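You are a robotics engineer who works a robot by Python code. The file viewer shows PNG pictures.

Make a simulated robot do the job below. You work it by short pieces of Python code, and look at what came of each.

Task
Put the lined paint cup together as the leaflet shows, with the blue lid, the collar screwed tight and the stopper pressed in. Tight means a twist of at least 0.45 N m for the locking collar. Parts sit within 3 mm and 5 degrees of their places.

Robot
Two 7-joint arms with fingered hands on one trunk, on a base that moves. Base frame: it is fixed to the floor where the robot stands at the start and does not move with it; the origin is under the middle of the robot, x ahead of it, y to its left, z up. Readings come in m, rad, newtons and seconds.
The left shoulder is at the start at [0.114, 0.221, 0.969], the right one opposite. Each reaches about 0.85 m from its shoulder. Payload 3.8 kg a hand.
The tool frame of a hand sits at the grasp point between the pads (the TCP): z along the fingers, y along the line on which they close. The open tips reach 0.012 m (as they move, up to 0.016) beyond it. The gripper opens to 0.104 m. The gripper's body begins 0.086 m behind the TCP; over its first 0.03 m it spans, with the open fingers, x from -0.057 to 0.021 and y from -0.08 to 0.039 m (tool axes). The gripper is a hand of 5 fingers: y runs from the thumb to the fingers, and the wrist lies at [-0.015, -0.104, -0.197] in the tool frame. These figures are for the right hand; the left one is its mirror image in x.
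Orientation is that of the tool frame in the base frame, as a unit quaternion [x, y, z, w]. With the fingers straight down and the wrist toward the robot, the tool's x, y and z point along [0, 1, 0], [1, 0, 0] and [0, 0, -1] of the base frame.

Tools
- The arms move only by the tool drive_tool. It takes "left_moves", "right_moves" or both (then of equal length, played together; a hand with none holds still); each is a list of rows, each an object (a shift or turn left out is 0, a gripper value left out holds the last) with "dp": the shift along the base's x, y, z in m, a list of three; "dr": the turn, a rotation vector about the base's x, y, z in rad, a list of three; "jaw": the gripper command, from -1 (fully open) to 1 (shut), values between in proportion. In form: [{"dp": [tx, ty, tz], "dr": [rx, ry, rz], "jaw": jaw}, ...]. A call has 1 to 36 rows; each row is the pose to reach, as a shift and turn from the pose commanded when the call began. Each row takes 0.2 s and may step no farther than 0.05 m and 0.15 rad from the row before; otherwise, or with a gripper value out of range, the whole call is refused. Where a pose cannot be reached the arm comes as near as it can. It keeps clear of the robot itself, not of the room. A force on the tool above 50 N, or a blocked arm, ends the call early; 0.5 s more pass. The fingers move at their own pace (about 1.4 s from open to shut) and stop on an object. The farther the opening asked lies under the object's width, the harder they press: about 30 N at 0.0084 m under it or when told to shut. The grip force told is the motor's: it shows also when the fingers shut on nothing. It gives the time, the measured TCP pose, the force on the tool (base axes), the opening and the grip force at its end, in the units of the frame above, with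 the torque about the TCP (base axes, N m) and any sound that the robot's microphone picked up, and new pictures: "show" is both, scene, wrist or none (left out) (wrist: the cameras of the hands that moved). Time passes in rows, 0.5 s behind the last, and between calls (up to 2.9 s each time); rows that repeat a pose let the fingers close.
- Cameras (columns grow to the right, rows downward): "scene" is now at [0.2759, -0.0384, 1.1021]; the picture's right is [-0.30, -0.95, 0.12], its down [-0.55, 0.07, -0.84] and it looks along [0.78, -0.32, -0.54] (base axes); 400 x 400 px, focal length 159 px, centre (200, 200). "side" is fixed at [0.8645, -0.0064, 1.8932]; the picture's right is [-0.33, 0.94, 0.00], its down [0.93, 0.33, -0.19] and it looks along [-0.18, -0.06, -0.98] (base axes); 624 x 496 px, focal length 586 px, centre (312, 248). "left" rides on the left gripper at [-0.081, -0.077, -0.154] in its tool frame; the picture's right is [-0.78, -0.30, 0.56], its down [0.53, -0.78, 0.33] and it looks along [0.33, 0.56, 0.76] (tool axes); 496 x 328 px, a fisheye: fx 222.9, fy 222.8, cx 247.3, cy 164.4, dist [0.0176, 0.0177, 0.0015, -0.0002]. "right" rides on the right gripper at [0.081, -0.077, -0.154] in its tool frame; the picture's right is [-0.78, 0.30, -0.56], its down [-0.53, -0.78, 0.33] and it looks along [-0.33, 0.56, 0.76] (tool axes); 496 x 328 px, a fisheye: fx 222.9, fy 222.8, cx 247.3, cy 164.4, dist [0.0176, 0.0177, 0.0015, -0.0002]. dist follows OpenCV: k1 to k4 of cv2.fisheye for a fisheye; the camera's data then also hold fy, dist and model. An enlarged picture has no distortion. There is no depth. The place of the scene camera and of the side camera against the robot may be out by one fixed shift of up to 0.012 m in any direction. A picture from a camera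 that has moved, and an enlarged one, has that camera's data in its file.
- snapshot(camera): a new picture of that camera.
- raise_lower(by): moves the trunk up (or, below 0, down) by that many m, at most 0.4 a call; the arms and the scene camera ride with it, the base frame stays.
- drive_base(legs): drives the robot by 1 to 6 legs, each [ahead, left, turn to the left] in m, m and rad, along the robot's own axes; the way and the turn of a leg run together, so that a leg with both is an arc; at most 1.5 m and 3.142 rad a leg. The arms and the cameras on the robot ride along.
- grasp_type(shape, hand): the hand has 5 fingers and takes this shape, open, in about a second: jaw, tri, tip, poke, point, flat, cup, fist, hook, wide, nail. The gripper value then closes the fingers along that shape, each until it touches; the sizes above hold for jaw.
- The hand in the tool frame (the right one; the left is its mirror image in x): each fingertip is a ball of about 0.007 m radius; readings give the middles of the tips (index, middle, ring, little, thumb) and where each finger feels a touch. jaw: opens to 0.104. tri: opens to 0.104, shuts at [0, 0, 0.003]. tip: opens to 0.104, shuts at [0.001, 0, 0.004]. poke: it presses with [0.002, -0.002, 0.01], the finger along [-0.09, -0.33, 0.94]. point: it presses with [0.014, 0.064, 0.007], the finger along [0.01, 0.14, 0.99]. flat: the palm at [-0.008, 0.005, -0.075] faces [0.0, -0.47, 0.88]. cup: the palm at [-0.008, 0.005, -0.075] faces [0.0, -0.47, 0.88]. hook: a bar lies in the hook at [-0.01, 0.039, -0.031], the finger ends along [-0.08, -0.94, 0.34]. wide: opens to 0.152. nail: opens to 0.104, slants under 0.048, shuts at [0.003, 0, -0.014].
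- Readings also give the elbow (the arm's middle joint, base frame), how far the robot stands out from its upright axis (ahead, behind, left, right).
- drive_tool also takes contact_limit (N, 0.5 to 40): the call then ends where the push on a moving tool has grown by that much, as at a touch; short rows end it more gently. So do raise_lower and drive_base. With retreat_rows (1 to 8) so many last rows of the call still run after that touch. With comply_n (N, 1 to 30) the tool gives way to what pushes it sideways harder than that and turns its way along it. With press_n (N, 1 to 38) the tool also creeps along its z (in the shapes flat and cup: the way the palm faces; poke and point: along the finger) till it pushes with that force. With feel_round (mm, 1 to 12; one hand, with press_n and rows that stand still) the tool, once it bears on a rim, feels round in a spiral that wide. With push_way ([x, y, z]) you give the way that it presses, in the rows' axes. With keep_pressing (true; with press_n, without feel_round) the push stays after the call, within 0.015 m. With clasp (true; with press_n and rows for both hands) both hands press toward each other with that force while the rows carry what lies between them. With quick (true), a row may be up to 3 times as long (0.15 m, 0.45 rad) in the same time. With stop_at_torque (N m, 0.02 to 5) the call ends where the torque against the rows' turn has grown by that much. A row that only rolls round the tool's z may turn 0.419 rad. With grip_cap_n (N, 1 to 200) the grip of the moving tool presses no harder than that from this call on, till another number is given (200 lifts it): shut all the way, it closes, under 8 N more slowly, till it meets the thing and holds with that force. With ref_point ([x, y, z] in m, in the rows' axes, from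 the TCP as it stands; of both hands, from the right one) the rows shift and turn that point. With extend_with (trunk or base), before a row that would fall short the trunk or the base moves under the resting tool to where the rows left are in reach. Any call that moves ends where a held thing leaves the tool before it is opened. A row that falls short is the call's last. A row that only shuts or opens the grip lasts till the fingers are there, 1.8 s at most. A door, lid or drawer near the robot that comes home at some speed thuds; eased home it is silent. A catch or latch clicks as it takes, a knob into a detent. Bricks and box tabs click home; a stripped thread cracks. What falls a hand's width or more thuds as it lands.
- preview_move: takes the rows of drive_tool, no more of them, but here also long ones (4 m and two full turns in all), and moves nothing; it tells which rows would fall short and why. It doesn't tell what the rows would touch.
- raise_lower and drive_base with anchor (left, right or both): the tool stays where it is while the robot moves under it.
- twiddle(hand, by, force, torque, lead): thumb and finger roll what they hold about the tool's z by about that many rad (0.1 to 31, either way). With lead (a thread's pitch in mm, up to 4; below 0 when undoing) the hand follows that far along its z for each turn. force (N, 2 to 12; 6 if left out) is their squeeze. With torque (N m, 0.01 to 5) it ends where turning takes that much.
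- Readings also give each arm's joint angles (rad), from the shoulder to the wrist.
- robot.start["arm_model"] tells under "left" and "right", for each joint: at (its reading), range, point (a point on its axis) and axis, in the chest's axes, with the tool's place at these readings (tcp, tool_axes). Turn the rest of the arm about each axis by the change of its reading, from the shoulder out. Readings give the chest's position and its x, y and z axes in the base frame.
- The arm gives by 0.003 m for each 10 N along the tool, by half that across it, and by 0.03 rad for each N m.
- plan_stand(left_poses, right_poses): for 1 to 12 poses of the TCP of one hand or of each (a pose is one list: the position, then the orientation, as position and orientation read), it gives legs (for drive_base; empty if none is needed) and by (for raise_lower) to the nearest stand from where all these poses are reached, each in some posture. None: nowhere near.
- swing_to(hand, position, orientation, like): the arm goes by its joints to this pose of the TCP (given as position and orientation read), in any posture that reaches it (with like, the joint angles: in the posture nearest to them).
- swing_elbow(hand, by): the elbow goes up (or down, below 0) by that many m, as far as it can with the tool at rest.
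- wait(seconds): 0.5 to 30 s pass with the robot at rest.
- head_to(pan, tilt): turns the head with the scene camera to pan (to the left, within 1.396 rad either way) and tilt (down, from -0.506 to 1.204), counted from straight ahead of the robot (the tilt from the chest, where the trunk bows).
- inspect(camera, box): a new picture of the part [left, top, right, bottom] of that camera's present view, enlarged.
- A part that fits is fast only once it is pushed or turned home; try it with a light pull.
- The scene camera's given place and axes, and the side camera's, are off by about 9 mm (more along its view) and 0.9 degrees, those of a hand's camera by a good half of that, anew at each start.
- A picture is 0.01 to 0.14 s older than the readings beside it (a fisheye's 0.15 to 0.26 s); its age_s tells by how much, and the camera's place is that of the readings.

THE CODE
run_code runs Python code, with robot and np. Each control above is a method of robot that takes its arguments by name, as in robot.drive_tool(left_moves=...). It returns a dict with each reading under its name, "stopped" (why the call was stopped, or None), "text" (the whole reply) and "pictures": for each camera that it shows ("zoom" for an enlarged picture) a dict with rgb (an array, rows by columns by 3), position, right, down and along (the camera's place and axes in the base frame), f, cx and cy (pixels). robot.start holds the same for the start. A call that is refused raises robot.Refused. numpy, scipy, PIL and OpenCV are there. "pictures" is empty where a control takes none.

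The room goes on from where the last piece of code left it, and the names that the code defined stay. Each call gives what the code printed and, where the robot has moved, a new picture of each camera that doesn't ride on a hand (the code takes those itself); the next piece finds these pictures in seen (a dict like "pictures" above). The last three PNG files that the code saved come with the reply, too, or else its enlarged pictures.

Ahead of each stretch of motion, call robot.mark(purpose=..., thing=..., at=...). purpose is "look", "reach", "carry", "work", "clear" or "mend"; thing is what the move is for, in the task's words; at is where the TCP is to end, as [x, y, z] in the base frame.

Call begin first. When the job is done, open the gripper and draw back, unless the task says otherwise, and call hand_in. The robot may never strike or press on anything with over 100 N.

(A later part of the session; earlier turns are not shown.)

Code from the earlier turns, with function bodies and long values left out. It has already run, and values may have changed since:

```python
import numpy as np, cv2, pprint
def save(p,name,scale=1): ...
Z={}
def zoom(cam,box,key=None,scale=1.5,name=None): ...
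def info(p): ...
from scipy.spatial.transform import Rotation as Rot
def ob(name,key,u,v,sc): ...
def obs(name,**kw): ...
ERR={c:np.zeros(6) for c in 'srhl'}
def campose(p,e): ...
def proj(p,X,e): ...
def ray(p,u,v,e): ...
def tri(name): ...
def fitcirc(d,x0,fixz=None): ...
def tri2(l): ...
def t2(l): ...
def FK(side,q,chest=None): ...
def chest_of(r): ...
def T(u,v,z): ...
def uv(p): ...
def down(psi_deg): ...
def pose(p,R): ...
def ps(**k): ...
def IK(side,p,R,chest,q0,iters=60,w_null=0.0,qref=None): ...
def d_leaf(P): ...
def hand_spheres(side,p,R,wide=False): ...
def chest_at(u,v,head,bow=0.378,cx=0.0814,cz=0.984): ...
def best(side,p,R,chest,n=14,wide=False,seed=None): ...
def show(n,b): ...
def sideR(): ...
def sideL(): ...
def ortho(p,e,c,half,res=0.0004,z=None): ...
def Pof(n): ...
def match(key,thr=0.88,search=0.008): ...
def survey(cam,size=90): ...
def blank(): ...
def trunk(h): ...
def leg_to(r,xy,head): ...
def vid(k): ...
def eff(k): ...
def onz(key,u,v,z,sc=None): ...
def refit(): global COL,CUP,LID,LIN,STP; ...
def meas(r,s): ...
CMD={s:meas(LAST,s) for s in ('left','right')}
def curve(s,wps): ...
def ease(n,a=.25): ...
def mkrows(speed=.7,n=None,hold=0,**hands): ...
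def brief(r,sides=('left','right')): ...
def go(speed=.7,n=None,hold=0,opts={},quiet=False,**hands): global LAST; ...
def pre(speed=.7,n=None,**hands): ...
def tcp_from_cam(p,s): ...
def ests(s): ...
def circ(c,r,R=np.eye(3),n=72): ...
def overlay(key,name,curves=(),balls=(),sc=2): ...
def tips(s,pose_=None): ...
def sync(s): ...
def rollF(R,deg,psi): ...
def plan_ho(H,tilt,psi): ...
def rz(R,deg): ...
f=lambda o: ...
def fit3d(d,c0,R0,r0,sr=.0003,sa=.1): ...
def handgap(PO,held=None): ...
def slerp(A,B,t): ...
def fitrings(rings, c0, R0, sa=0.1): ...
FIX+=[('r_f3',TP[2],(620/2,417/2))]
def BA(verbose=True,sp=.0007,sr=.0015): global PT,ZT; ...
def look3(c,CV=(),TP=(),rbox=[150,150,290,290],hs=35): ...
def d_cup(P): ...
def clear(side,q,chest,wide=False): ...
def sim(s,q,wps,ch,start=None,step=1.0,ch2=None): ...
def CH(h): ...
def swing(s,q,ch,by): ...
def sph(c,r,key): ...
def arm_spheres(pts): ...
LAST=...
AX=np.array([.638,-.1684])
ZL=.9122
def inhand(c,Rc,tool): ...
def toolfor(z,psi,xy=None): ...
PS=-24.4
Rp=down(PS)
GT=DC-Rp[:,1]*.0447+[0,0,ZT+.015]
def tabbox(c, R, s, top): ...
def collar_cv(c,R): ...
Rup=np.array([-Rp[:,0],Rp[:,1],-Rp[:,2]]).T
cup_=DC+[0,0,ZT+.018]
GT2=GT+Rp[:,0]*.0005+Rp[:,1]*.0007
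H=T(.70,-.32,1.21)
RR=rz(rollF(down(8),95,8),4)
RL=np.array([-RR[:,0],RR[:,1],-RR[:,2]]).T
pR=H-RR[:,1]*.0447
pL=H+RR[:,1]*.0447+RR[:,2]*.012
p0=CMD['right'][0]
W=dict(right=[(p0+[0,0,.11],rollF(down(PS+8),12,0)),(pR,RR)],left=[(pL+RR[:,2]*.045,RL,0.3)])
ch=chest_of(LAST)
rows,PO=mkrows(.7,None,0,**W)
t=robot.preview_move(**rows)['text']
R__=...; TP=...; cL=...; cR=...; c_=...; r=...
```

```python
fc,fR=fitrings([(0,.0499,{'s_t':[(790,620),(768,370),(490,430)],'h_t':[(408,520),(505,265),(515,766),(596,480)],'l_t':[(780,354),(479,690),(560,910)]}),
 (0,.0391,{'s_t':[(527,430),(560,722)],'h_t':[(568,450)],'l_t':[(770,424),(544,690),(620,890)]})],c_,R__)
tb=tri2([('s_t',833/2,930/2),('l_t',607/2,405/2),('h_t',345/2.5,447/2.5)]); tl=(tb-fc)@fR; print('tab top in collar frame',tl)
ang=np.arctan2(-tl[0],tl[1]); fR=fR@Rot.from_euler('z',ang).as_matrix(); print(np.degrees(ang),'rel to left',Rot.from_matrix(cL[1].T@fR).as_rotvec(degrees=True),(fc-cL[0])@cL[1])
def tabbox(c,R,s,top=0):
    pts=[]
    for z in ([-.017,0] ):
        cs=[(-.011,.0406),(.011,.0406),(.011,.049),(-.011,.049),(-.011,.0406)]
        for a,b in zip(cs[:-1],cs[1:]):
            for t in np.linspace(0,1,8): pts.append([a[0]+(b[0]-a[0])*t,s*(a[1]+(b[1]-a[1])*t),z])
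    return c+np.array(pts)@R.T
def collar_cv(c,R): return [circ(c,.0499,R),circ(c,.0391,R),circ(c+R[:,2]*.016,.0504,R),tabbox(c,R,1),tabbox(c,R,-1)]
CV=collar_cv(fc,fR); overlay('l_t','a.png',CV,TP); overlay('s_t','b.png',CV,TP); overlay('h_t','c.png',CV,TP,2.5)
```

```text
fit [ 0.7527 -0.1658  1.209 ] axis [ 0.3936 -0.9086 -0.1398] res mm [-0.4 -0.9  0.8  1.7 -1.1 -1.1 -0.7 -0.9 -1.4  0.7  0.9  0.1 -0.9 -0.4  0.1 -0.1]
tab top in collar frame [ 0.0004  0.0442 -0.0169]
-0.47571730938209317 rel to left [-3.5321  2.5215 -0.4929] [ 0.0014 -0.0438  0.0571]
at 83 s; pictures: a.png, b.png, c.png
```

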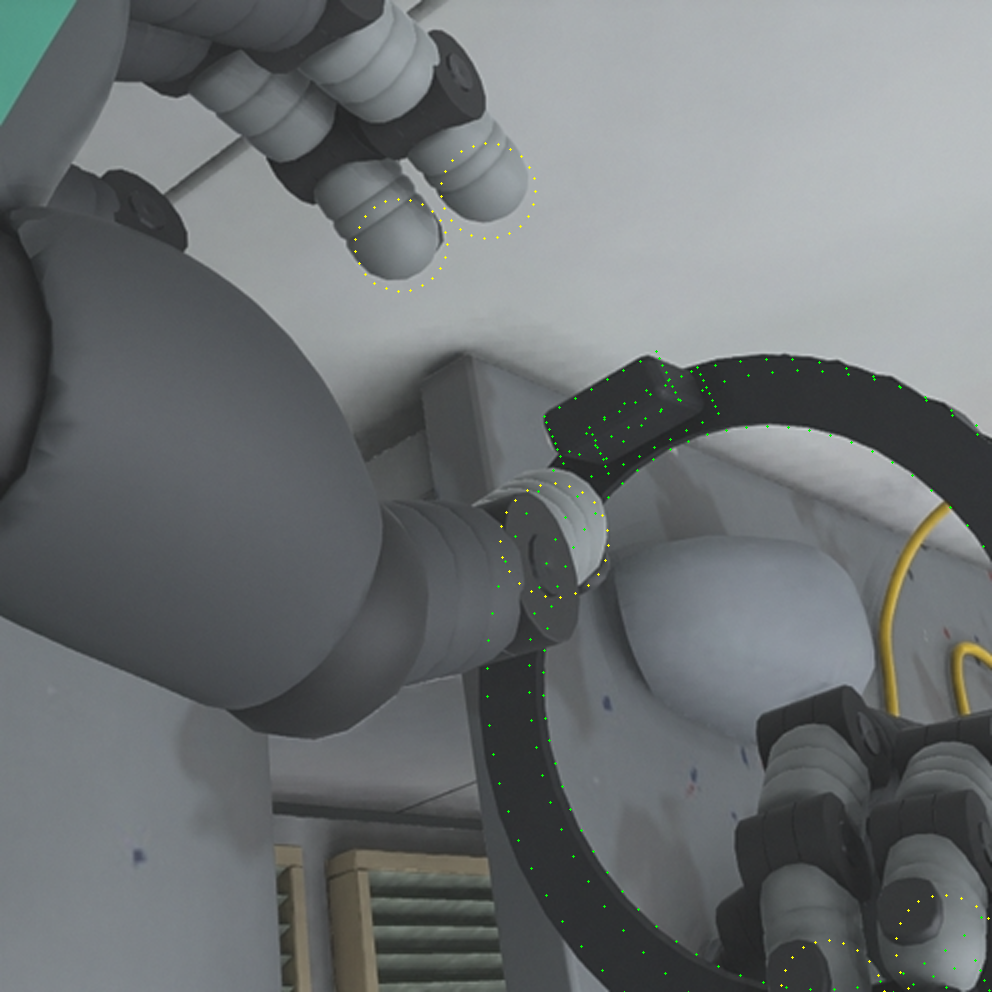

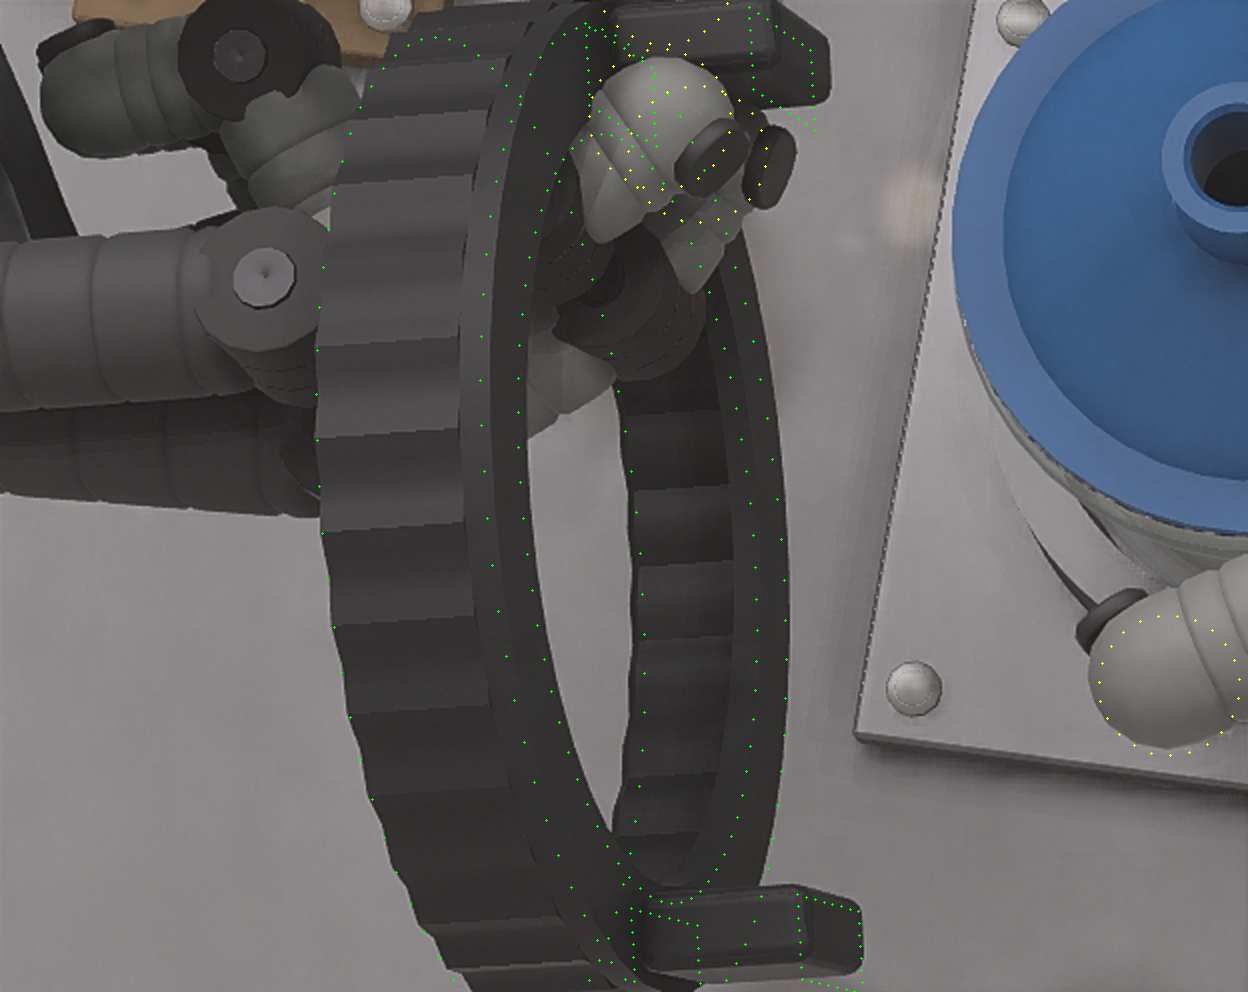

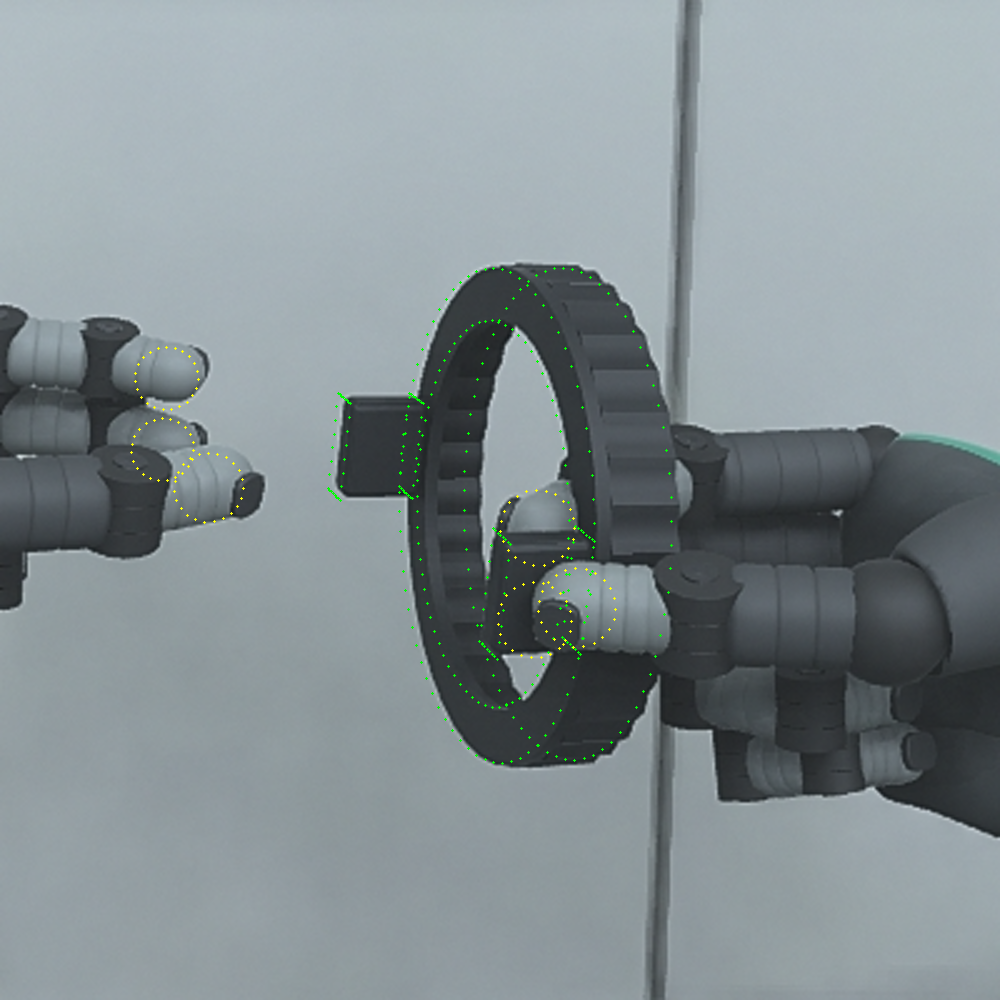

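```python
GLc=fc+fR@[0,.0445,-.012]-[0,0,.0007]
robot.mark(purpose="mend",thing="locking collar",at=[float(a) for a in GLc])
r=go(left=[(GLc-fR[:,2]*.02,fR,0.42),(GLc,fR,0.5)],n=6,quiet=True); print(r['left_force'],r.get('left_touch'))
r=go(left=[(GLc,fR,1.0)],n=1,hold=1,opts=dict(grip_cap_n=16),quiet=True); brief(r)
cR=sync('right'); cL=sync('left'); TP=np.r_[tips('right',cR)[[0,1,4]],tips('left',cL)[[0,1,4]]]
look3(fc,CV,TP,rbox=[170,90,330,250],hs=36)
q=proj(seen['side'],fc,ERR['s'])[0]; zoom('side',[q[0]-75,q[1]-60,q[0]+85,q[1]+68],'s_t'); overlay('s_t','b.png',CV,TP)
zoom('left',[180,150,320,290],'l_t'); overlay('l_t','a.png',CV,TP)
```

```text
left err mm [ 1.5 -0.5  0.9] rot [-0.008 -0.003  0.003]
[-0.4, 0.1, -0.6] None
left err mm [-0.3 -1.5  0.7] rot [-0.005 -0.003  0.002]
t 86.3 stopped: None
   left_position: [0.7883, -0.1383, 1.2075]
   left_orientation: [0.39, 0.644, -0.38, 0.537]
   left_force: [-2.6, -1.7, -0.1]
   left_mean force: [-0.34, -0.27, 0.19]
   left_wrist_torque: [0.01, 0.0, 0.04]
   left_gripper_width: 0.0032
   left_grip_force: 15.9
   left_shape: tri
   left_fingertips: [[-0.0089, 0.0072, 0.0039], [0.0088, 0.0067, 0.0042], [0.0241, -0.0081, -0.0617], [0.0361, -0.0067, -0.0676], [0.0, -0.0105, 0.0026]]
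   left_touch: [[-0.0089, 0.0029, 0.004], [0.0091, 0.003, 0.0039], -, -, [0.0004, -0.0055, 0.0033]]
   left_joint angles: [0.953, 0.192, -0.756, 1.679, 0.679, -0.735, 1.681]
   left_elbow: [0.3684, 0.1465, 1.0668]
   right_position: [0.7074, -0.1834, 1.2142]
   right_orientation: [-0.407, -0.54, -0.4, 0.618]
   right_force: [1.7, 0.5, 0.0]
   right_mean force: [0.41, 0.06, -0.3]
   right_wrist_torque: [-0.01, 0.01, -0.02]
   right_gripper_width: 0.0032
   right_grip_force: 16.5
   right_shape: tri
   right_fingertips: [[0.0092, 0.0077, 0.0046], [-0.0092, 0.0076, 0.0038], [-0.0251, -0.0037, -0.0659], [-0.0371, -0.0053, -0.0714], [-0.0001, -0.0092, 0.0024]]
   right_touch: [[0.0089, 0.0056, 0.001], [-0.0086, 0.0038, 0.0039], -, -, [-0.0001, -0.0046, 0.0021]]
   right_joint angles: [0.312, 0.333, 0.295, 2.066, 1.534, -1.199, 0.983]
   right_elbow: [0.4332, -0.4477, 0.9732]
   left joints allow a turn about the tool's z of: [2.094, -2.269]
   chest position: [0.1965, -0.1907, 1.2319]
at 86 s; pictures: scene, side, c.png, b.png, a.png
```

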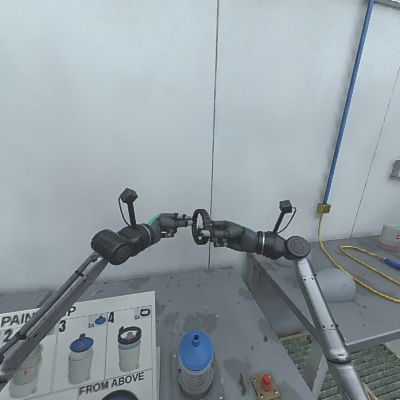

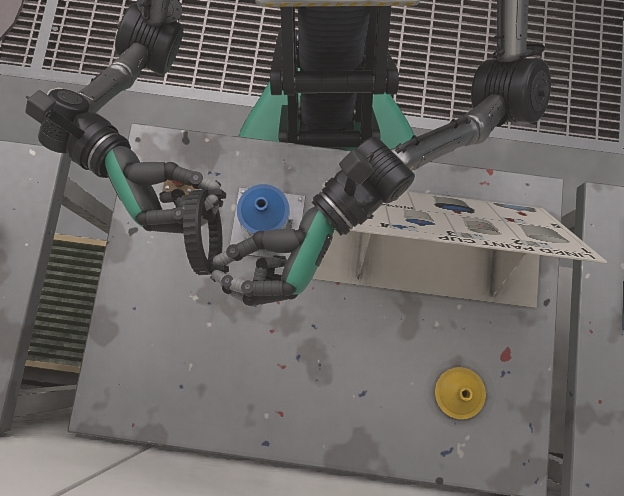

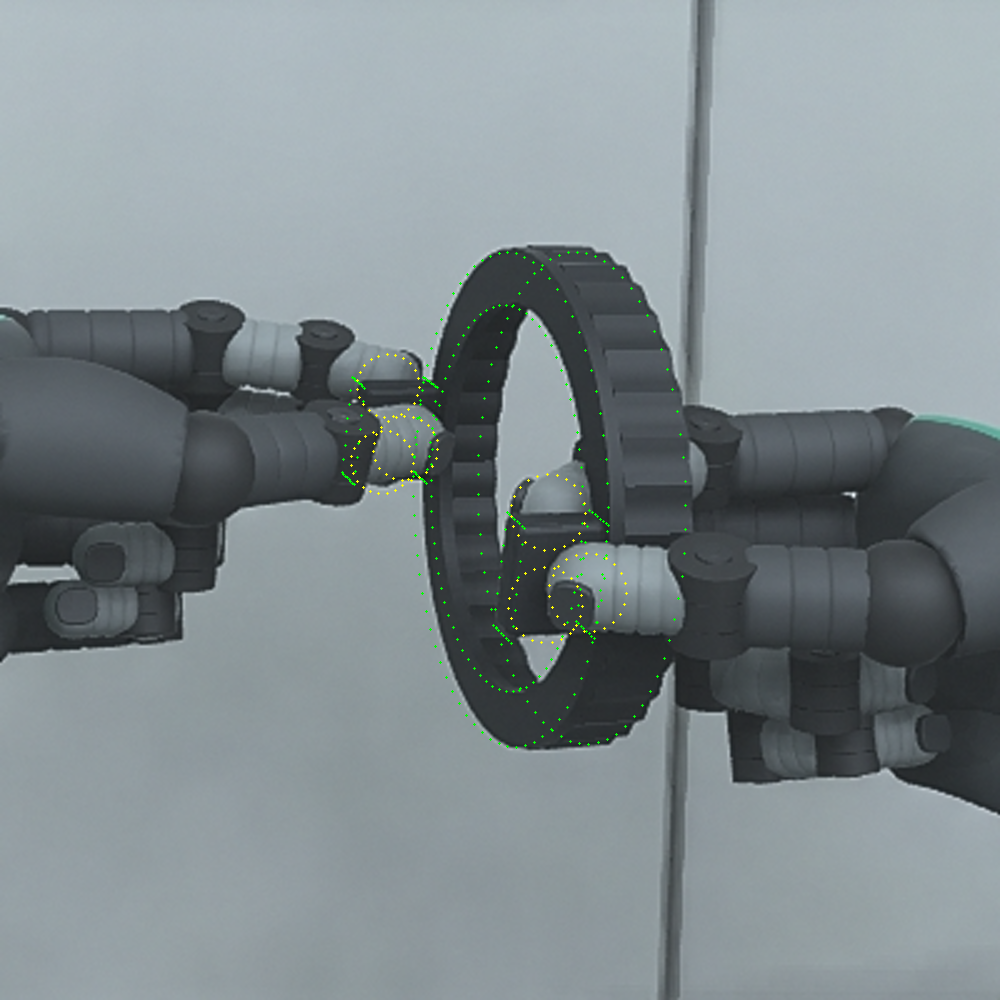

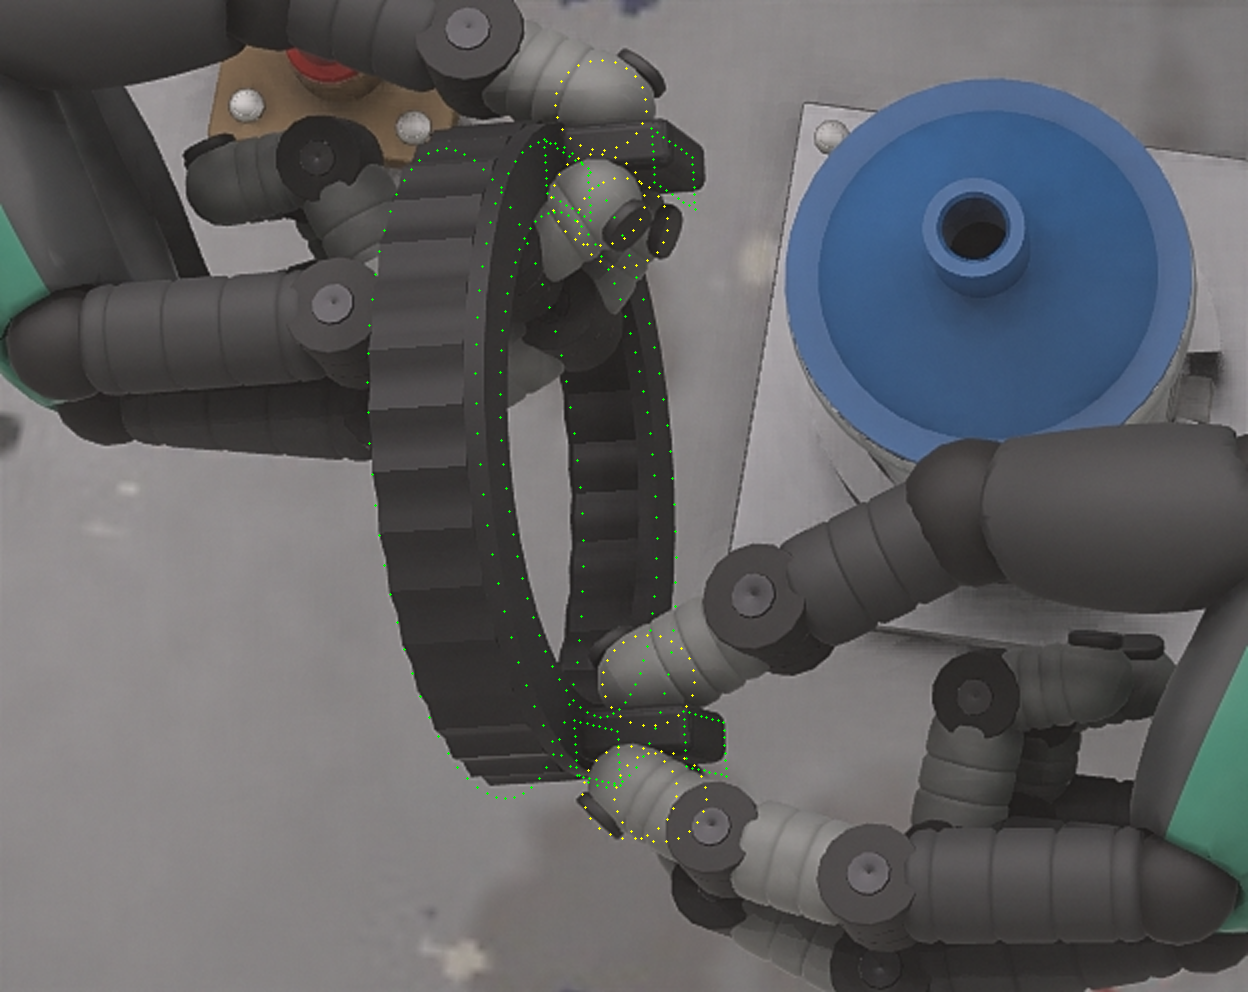

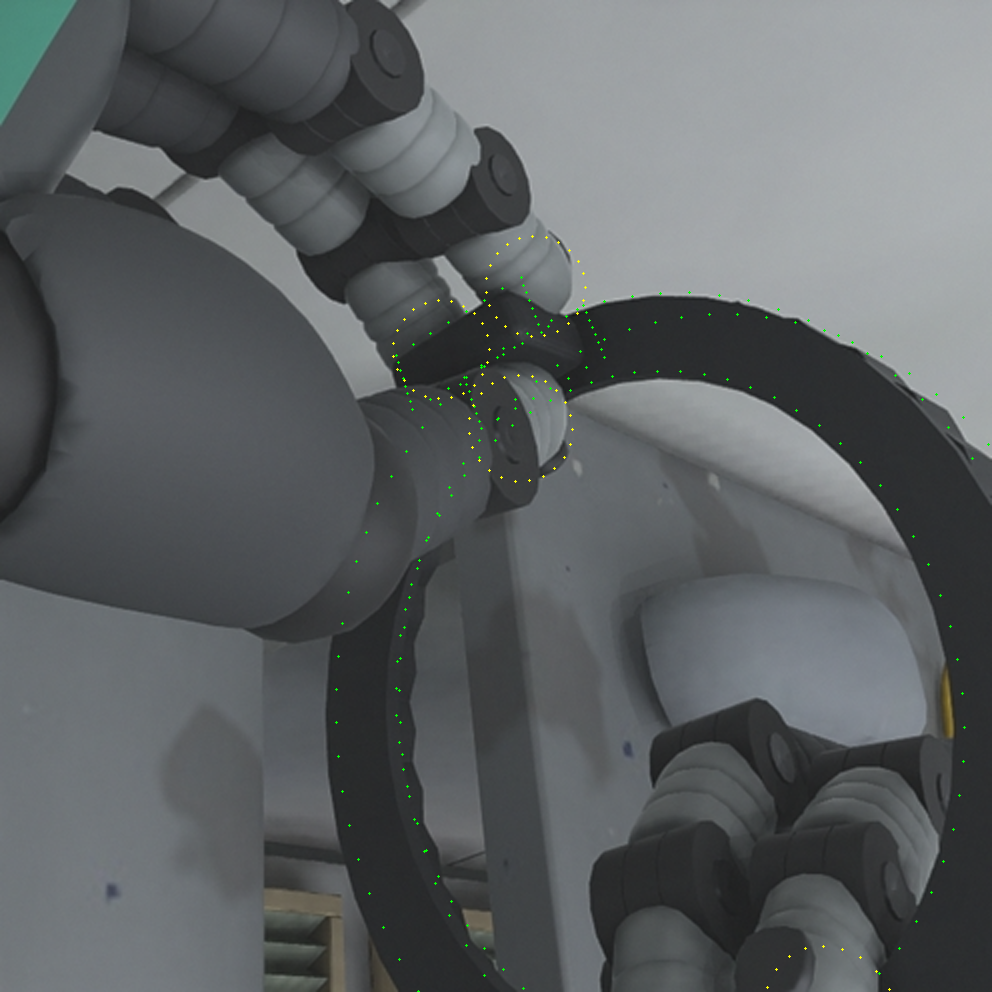

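```python
pr,Rr=CMD['right']; pl,Rl=CMD['left']
PCT=np.array([0,-.0455,.012]); RCT=np.eye(3)
WAIT=(T(.71,-.51,1.02),down(85))
WLc=[(T(.68,-.315,1.13),slerp(Rl,down(-20),.55)),toolfor(1.0,-20),toolfor(.972,-20)]
old=CMD['right']; CMD['right']=(pr-Rr[:,2]*.05,Rr); W=dict(left=WLc,right=[(T(.68,-.49,1.14),slerp(Rr,WAIT[1],.35)),WAIT]); ch=chest_of(LAST)
for s in W: print(s,sim(s,np.array(LAST[s+'_joint angles']),W[s],ch)[1])
rows,PO=mkrows(.7,None,0,**W); print(len(rows['left_moves']),handgap(PO))
m=9
for i in range(len(PO['left'][0])):
    c=circ(PO['left'][0][i]+PO['left'][1][i]@(PCT+[0,0,.016]),.05,PO['left'][1][i],16); b,rb=hand_spheres('right',PO['right'][0][i],PO['right'][1][i])
    m=min(m,(np.linalg.norm(c[:,None]-b[None],axis=2)-rb[None]).min())
print('collar-right gap',m); CMD['right']=old
if m>.012:
    robot.mark(purpose="mend",thing="locking collar",at=[float(a) for a in toolfor(.922,-20)[0]])
    r=go(right=[(pr,Rr,0.42)],n=1,quiet=True); print(r['right_gripper_width'],r.get('left_touch'),r['left_grip_force'])
    if r['right_gripper_width']>.022 and r['left_grip_force']>8:
        r=go(right=[(pr-Rr[:,2]*.05,Rr)],n=4,quiet=True); print(r.get('left_touch'),r['left_gripper_width'])
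        rows,PO=mkrows(.7,None,0,**W); t=robot.preview_move(**rows)['text']; print(t.split('\n')[0])
        if t.startswith('every row') and not r['stopped']:
            r=go(speed=.7,**W); cL=sync('left'); sync('right'); TP=tips('left',cL)[[0,1,4]]
            c_=cL[0]+cL[1]@PCT; CV=collar_cv(c_,cL[1])+[circ(np.r_[AX,ZL+.0385],.011,n=24),circ(np.r_[AX,ZL],.0452)]
            look3(c_,CV,TP,hs=40); zoom('left',[205,178,355,328],'l_t'); overlay('l_t','a.png',CV,TP)
```

```text
left trav 1.381 marg 0.536 err 0.000 leaf 0.060 wall 0.213 head 0.215 cup 0.175 next 0.317 elb [0.44 0.05 1.15] q [ 1.33  0.13 -1.42  1.66  0.74 -1.35  1.02]
right trav 3.051 marg 0.061 err 0.000 leaf 0.227 wall 0.223 head 0.353 cup 0.250 next 0.133 elb [ 0.41 -0.61  1.09] q [ 0.78  0.76 -0.12  1.34  1.4  -1.86 -1.16]
25 0.051110734693962934
collar-right gap 0.03678593569260241
right err mm [-1.8 -1.6  0.3] rot [-0.    -0.     0.001]
0.0312 [[-0.0092, 0.0035, 0.0037], [0.0084, 0.003, 0.004], None, None, [-0.0005, -0.0051, 0.0028]] 15.9
right err mm [-0.6 -1.1 -1.5] rot [ 0.001 -0.001 -0.   ]
[[-0.0094, 0.0036, 0.0042], [0.0091, 0.0033, 0.0038], None, None, [0.0003, -0.0049, 0.0029]] 0.0031
every row is in reach
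left err mm [-1.7  0.5  0.2] rot [-0.003 -0.003 -0.002]
right err mm [-0.7 -1.  -1.2] rot [ 0.002 -0.004  0.001]
t 95.1 stopped: None
   left_position: [0.6814, -0.1742, 0.9842]
   left_orientation: [0.755, 0.656, 0.0, 0.002]
   left_force: [0.0, 0.1, -0.4]
   left_wrist_torque: [0.0, 0.03, -0.03]
   left_gripper_width: 0.0023
   left_grip_force: 16.1
   left_shape: tri
   left_fingertips: [[-0.0078, 0.0081, 0.0041], [0.0095, 0.0068, 0.004], [0.0247, -0.0045, -0.0661], [0.0365, -0.0048, -0.071], [0.0, -0.0105, 0.0026]]
   left_touch: [[-0.0081, 0.0024, 0.0038], [0.0105, 0.0029, 0.004], -, -, [0.0001, -0.0048, 0.0026]]
   left_joint angles: [1.33, 0.138, -1.417, 1.67, 0.733, -1.346, 1.019]
   left_elbow: [0.4154, 0.1378, 1.1452]
   right_position: [0.8002, -0.3514, 1.0188]
   right_orientation: [-0.062, 0.998, 0.001, 0.002]
   right_force: [0.3, -0.7, 0.1]
   right_wrist_torque: [0.03, 0.0, -0.02]
   right_gripper_width: 0.0312
   right_grip_force: 0.1
   right_shape: tri
   right_fingertips: [[0.0075, 0.0218, 0.004], [-0.0079, 0.0227, 0.0043], [-0.0241, -0.0076, -0.0563], [-0.0361, -0.0078, -0.0614], [-0.0012, -0.0232, 0.0028]]
   right_joint angles: [0.813, 0.878, -0.281, 1.34, 1.545, -1.747, -1.159]
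   right_elbow: [0.5287, -0.5392, 1.1077]
   left joints allow a turn about the tool's z of: [2.094, -1.396]
   right joints allow a turn about the tool's z of: [2.443, -1.745]
   chest position: [0.1965, -0.1908, 1.2322]
at 95 s; pictures: scene, side, c.png, b.png, a.png
```

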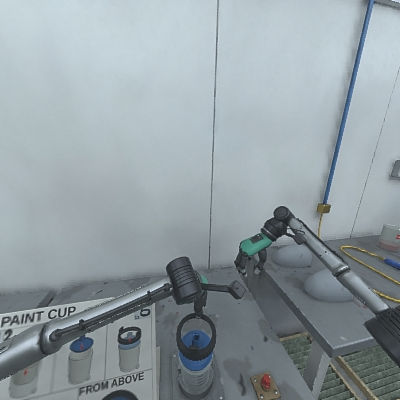

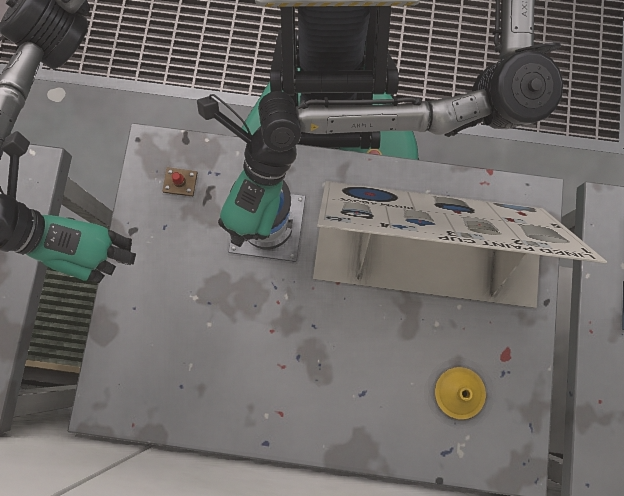

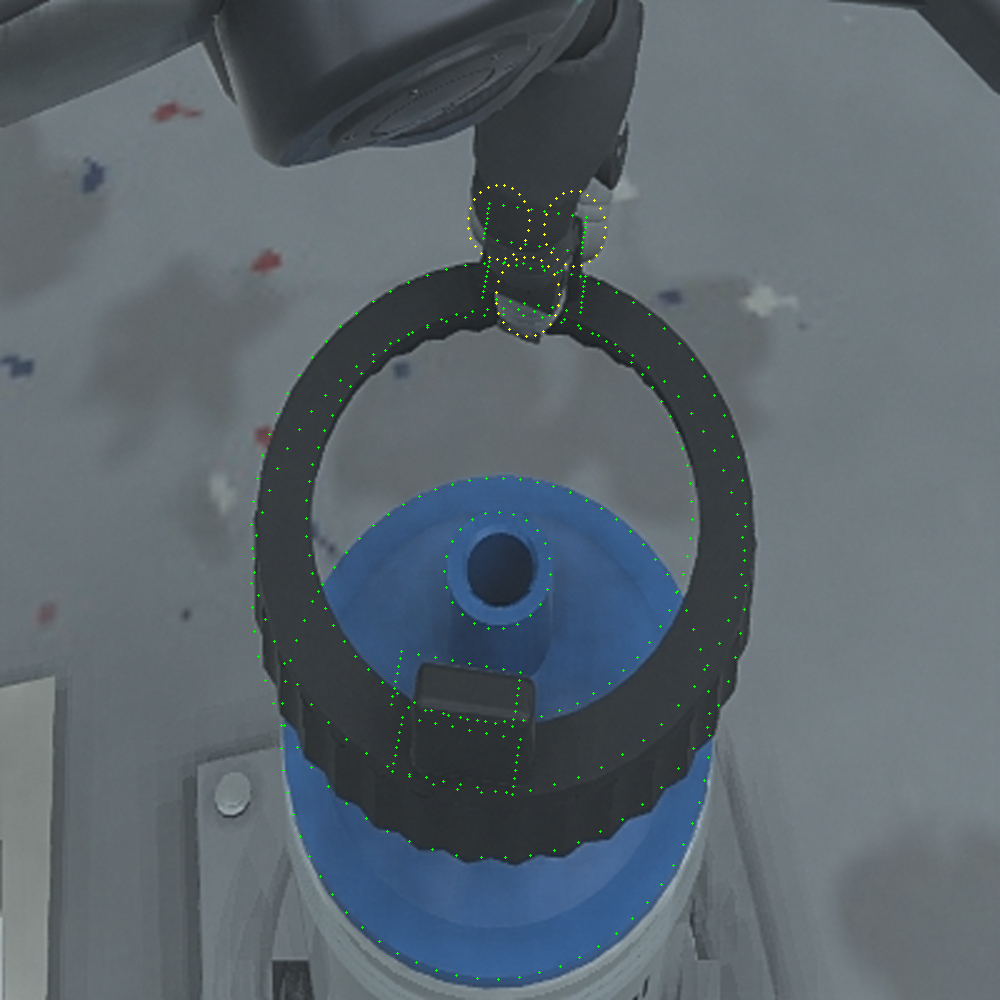

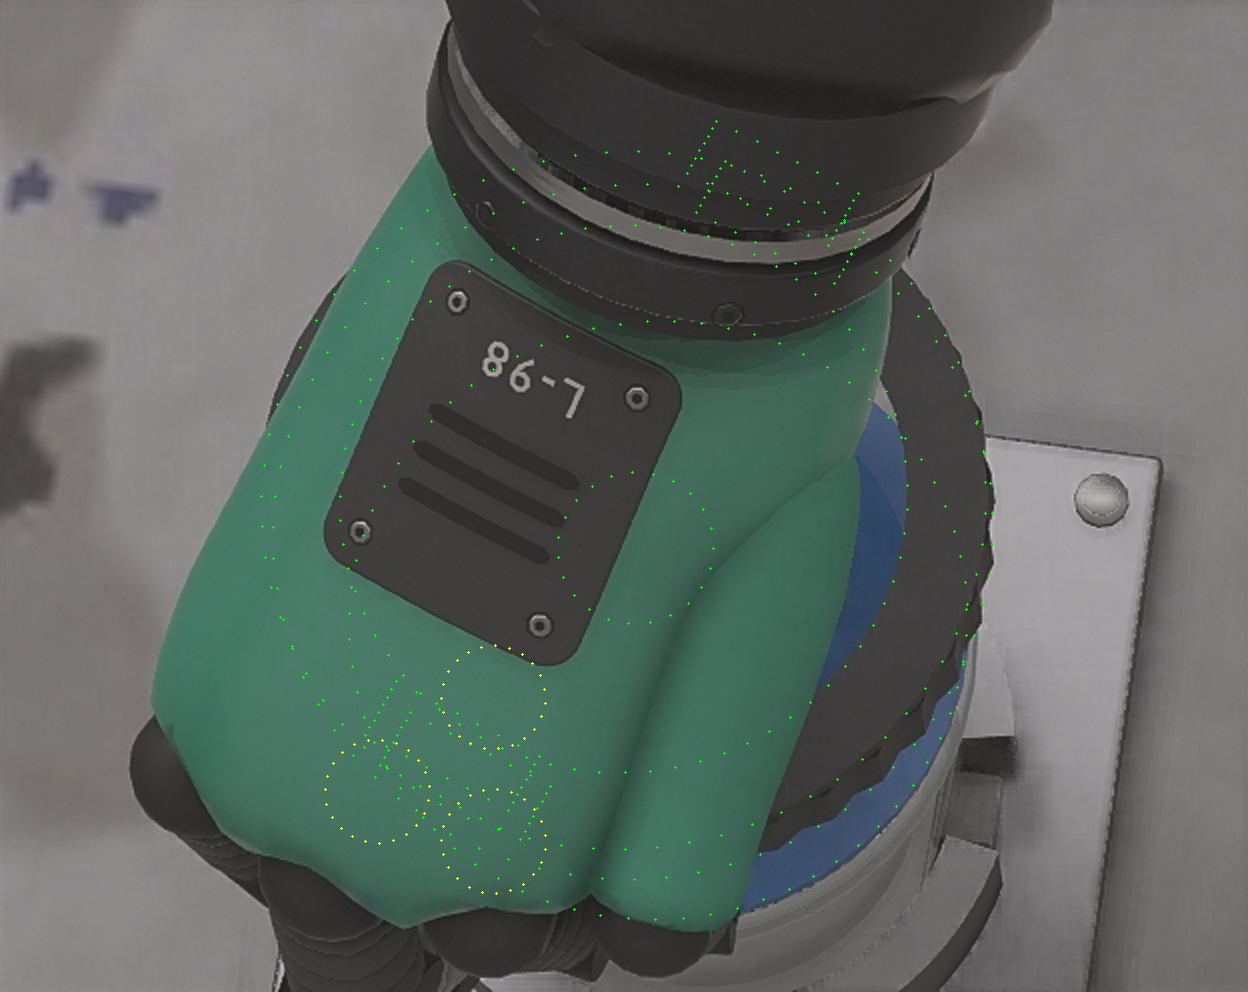

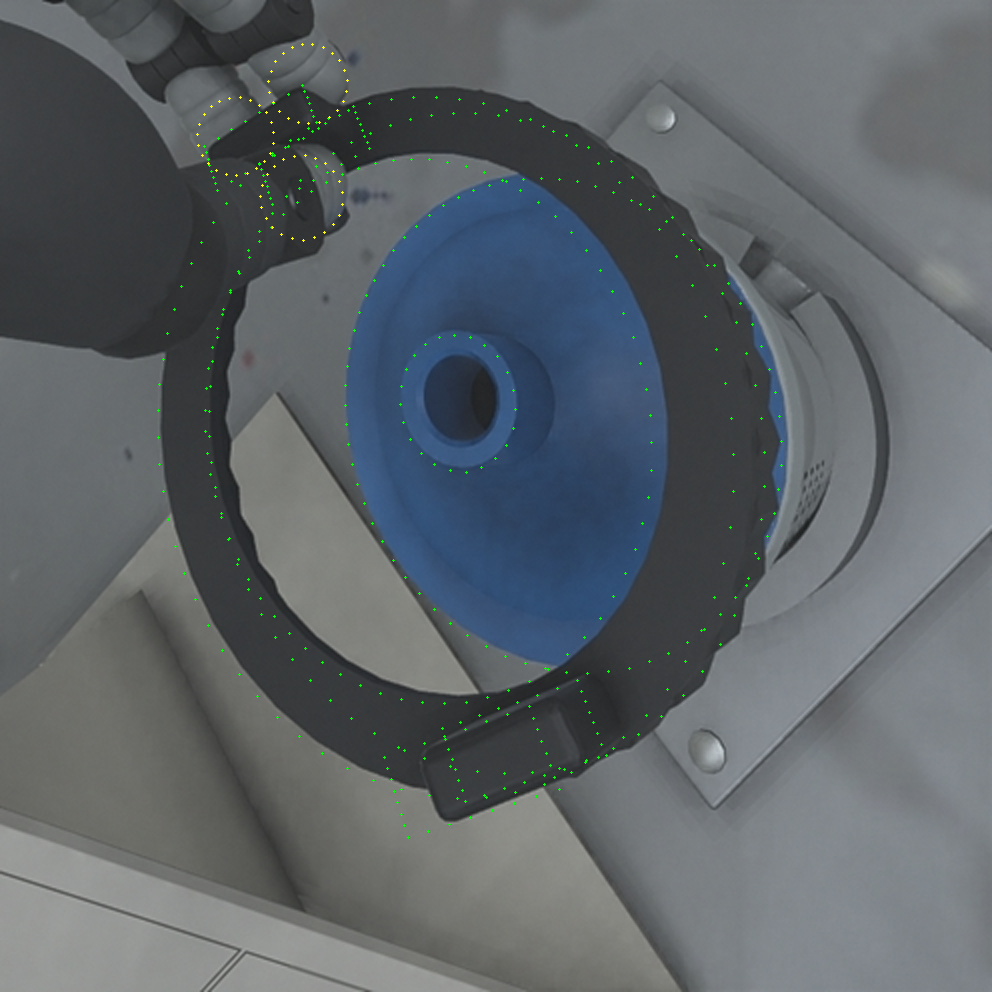

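```python
Z['l_c2']=Z['l_t'];Z['h_c2']=Z['h_t'];Z['s_c2']=Z['s_t']
FIX+=[('l_c2',TP[0],(304/2,75/2)),('l_c2',TP[2],(303/2,192/2))]
print(survey('left',100),survey('scene',68),survey('right',100),match('l_c2'),match('h_c2')); BA()
cc,cRm=fitrings([(0,.0499,{'l_c2':[(440,86),(161,430),(260,695),(380,778)],'h_c2':[(255,520),(753,520),(440,268),(620,286)],'s_c2':[(305,335),(940,320)]}),
 (0,.0391,{'l_c2':[(430,152),(667,440),(470,694),(600,240),(300,630)],'h_c2':[(310,500),(698,520),(600,697),(380,680)],'s_c2':[(907,490),(860,630)]}),
 (.016,.0503,{'l_c2':[(779,443),(741,625)],'h_c2':[(514,863),(400,845)],'s_c2':[(882,782),(958,680)]})],c_,cL[1])
lc3,_=fitrings([(0,.0452,{'l_c2':[(347,400),(480,183),(480,632)],'h_c2':[(500,475),(380,515),(640,537),(500,982)],'s_c2':[(850,858),(770,903)]}),
 (-.0385,.011,{'l_c2':[(402,400),(455,332),(517,400),(463,468)],'h_c2':[(447,572),(500,512),(552,572),(500,626)]})],np.r_[AX,ZL],down(0),sa=.003)
print('collar - lid',cc-lc3,'in tool',(cc-cL[0])@cL[1],cRm[:,2]@cL[1])
CV=[circ(cc,.0499,cRm),circ(cc,.0391,cRm),circ(cc+cRm[:,2]*.016,.0503,cRm)]
p=robot.snapshot(camera='right')['pictures']['right']; q=proj(p,cc,ERR['r'])[0]; print(q)
save(p,'b.png',2); overlay('l_c2','a.png',CV); overlay('h_c2','c.png',CV,[],2.5)
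```

```text
23 13 44 0 5
s [ 0.0093 -0.0088  0.     -0.0034 -0.0013 -0.0085] [0.0023 0.0017 0.0011 0.0015 0.0021 0.0012]
r [ 0.0037  0.006   0.0071  0.0007  0.002  -0.0006] [0.0003 0.0003 0.0008 0.0009 0.0008 0.001 ]
h [ 0.0009  0.0083 -0.0154  0.0061  0.0101  0.0088] [0.0008 0.0008 0.0007 0.0009 0.0013 0.0009]
l [ 0.0001 -0.0003 -0.0024  0.0021 -0.0019  0.0011] [0.0004 0.0005 0.0008 0.0011 0.0011 0.0012]
ZT 0.8009729017694006 plate [ 0.6385 -0.1683  0.8079] tips mm [[0.4, -0.2], [-0.2, -0.3], [-0.1, 1.2], [0.1, 0.4], [0.6, 0.8], [-0.4, 0.1]]
fit [ 0.6359 -0.1693  0.9725] axis [ 0.0393  0.0051 -0.9992] res mm [-0.8  0.3 -0.8 -0.5 -0.5 -0.5 -0.2 -0.8  0.3 -0.4 -0.3 -0.5  0.9 -1.2  0.4 -0.5 -0.1  1.   0.4 -0.3  0.3 -1.2 -0.8  0.  -1.4 -1.3 -1. ]
fit [ 0.6383 -0.1681  0.9115] axis [ 0.0041 -0.0001 -1.    ] res mm [ 0.3 -0.1  0.8 -0.5 -1.  -0.3 -1.4 -0.3 -0.3 -0.   0.5  0.1 -0.4  0.4  0.2 -0.1  0.6]
collar - lid [-0.0024 -0.0012  0.061 ] in tool [-0.0007 -0.0462  0.0121] [0.0135 0.0329 0.9994]
[191.3618  33.0177]
at 95 s; pictures: b.png, a.png, c.png
```

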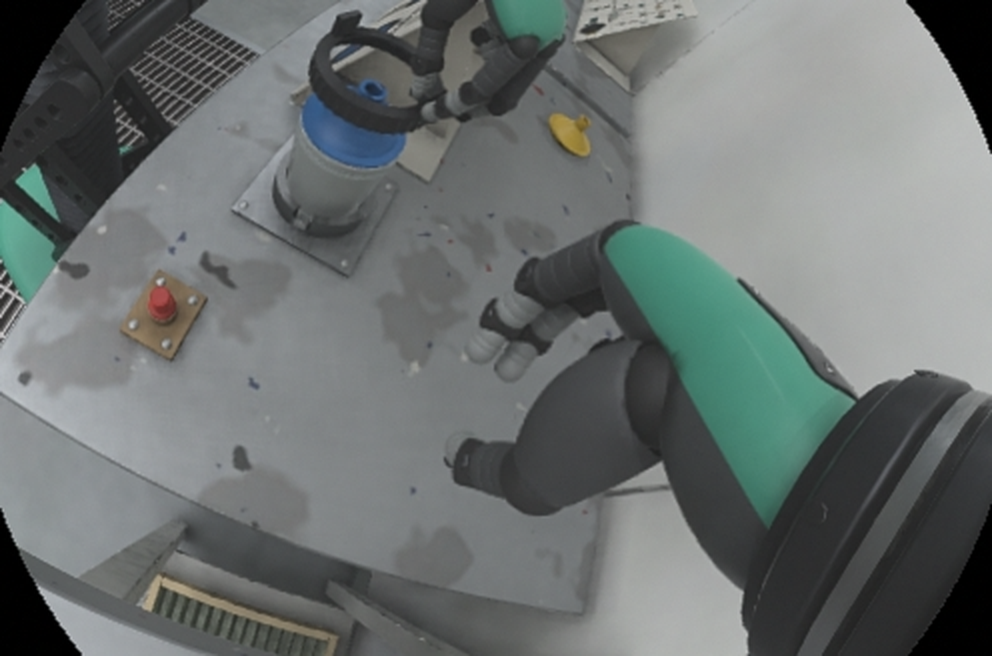

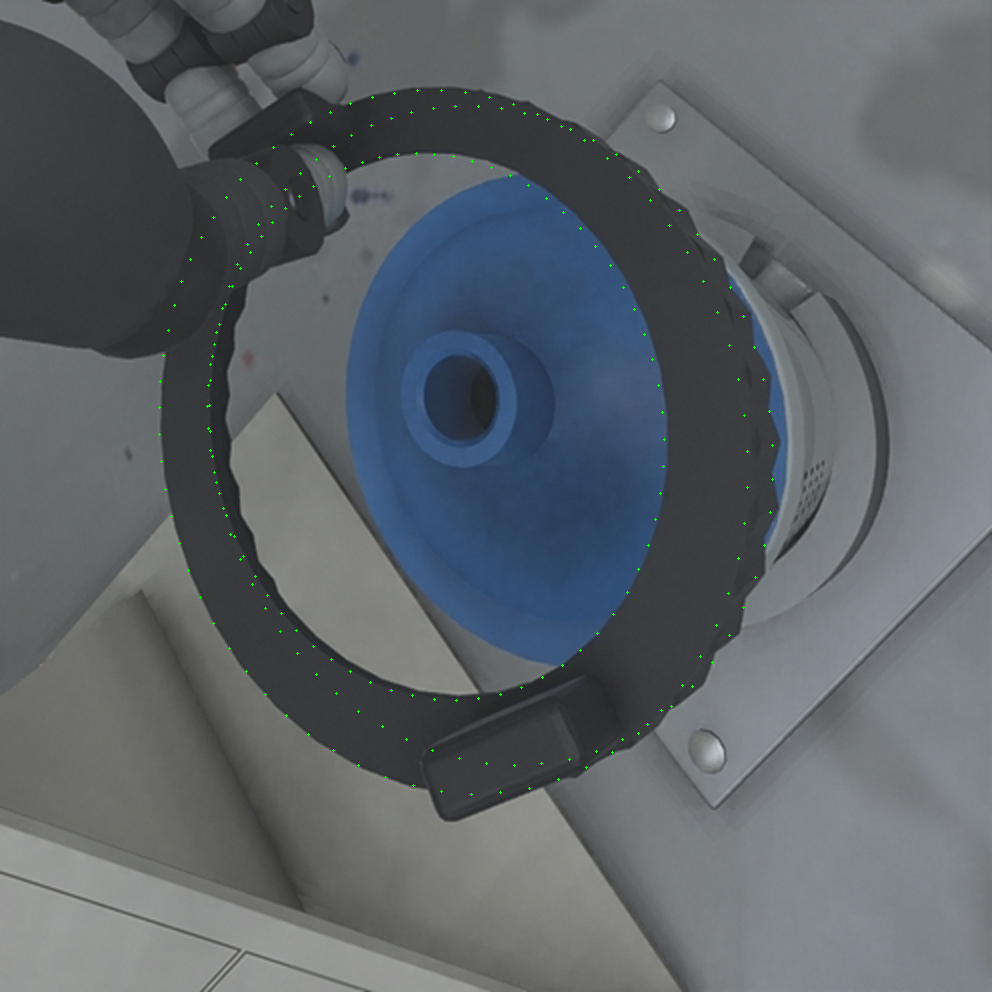

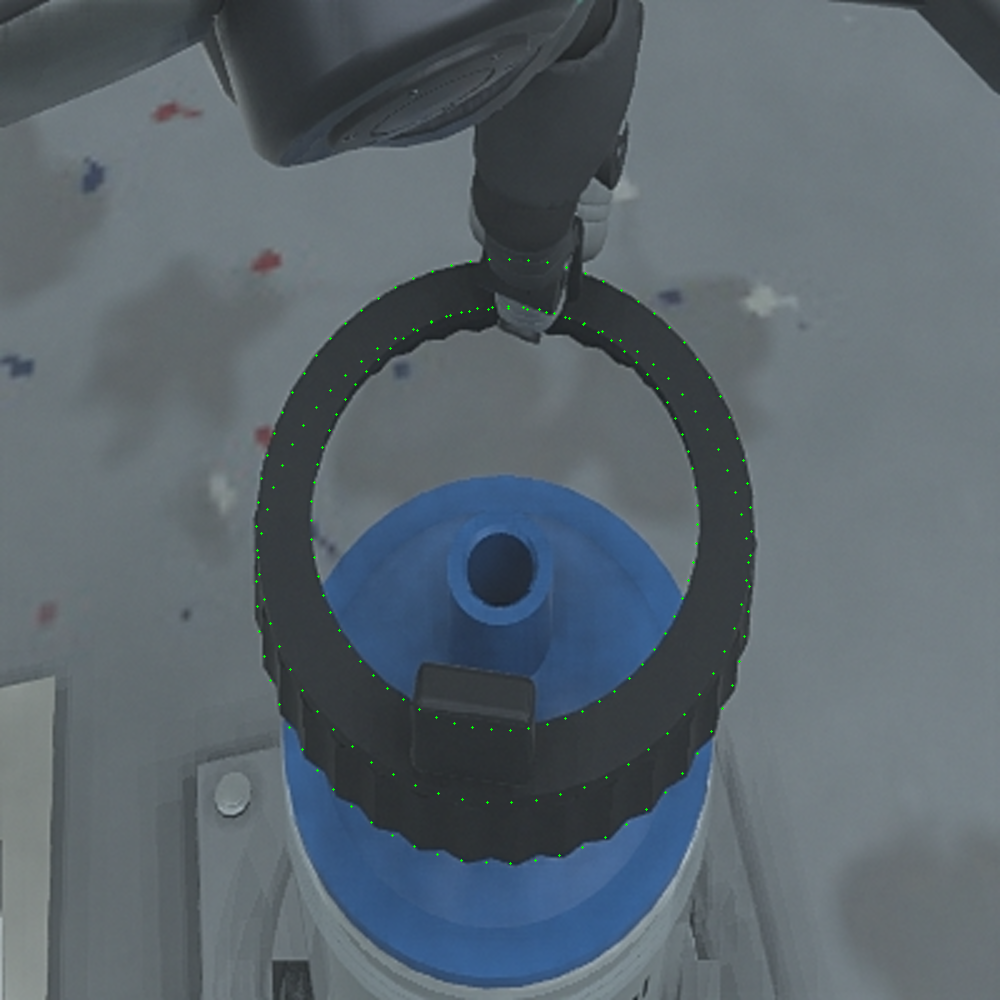

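```python
PCT,RCT=inhand(cc,cRm,cL); AX=lc3[:2].copy(); ZL=lc3[2]
robot.mark(purpose="carry",thing="locking collar",at=[float(a) for a in toolfor(.920,-20)[0]])
r=go(left=[toolfor(.955,-20),toolfor(.934,-20)],n=6,quiet=True); print(r['left_force'],r['left_touch'])
def look4(c,CV,TP=()):
    p=robot.snapshot(camera='right')['pictures']['right']; q=proj(p,c,ERR['r'])[0]; y0=max(0,q[1]-42); zoom('right',[q[0]-42,y0,q[0]+42,y0+84],'r_t'); overlay('r_t','b.png',CV,TP)
    q=proj(robot.snapshot(camera='scene')['pictures']['scene'],c,ERR['h'])[0]; y0=min(q[1]-34,332); zoom('scene',[q[0]-34,y0,q[0]+34,y0+68],'h_t'); overlay('h_t','c.png',CV,TP,2.5)
    zoom('left',[205,178,355,328],'l_t'); overlay('l_t','a.png',CV,TP)
cL=ests('left'); c_=np.r_[AX,.934]; look4(c_,[circ(c_,.0499),circ(c_,.0391),circ(c_-[0,0,.016],.0503),circ(np.r_[AX,ZL+.0385],.011,n=24)])
```

```text
left err mm [ 0.  -0.   0.1] rot [ 0.007  0.004 -0.003]
[0.2, 0.1, -0.4] [[-0.0079, 0.0033, 0.0043], [0.0085, 0.0025, 0.005], None, None, [-0.0009, -0.0056, 0.0023]]
cmd [ 0.6846 -0.1737  0.9446] read [ 0.6846 -0.1737  0.9447] fk [ 0.6861 -0.1747  0.945 ] cam [ 0.6858 -0.1735  0.9448]
rot vs cmd [ 0.0072  0.0039 -0.0032] [ 0.0064  0.0034 -0.0049] [ 0.0064  0.0028 -0.0023]
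at 97 s; pictures: scene, side, b.png, c.png, a.png
```

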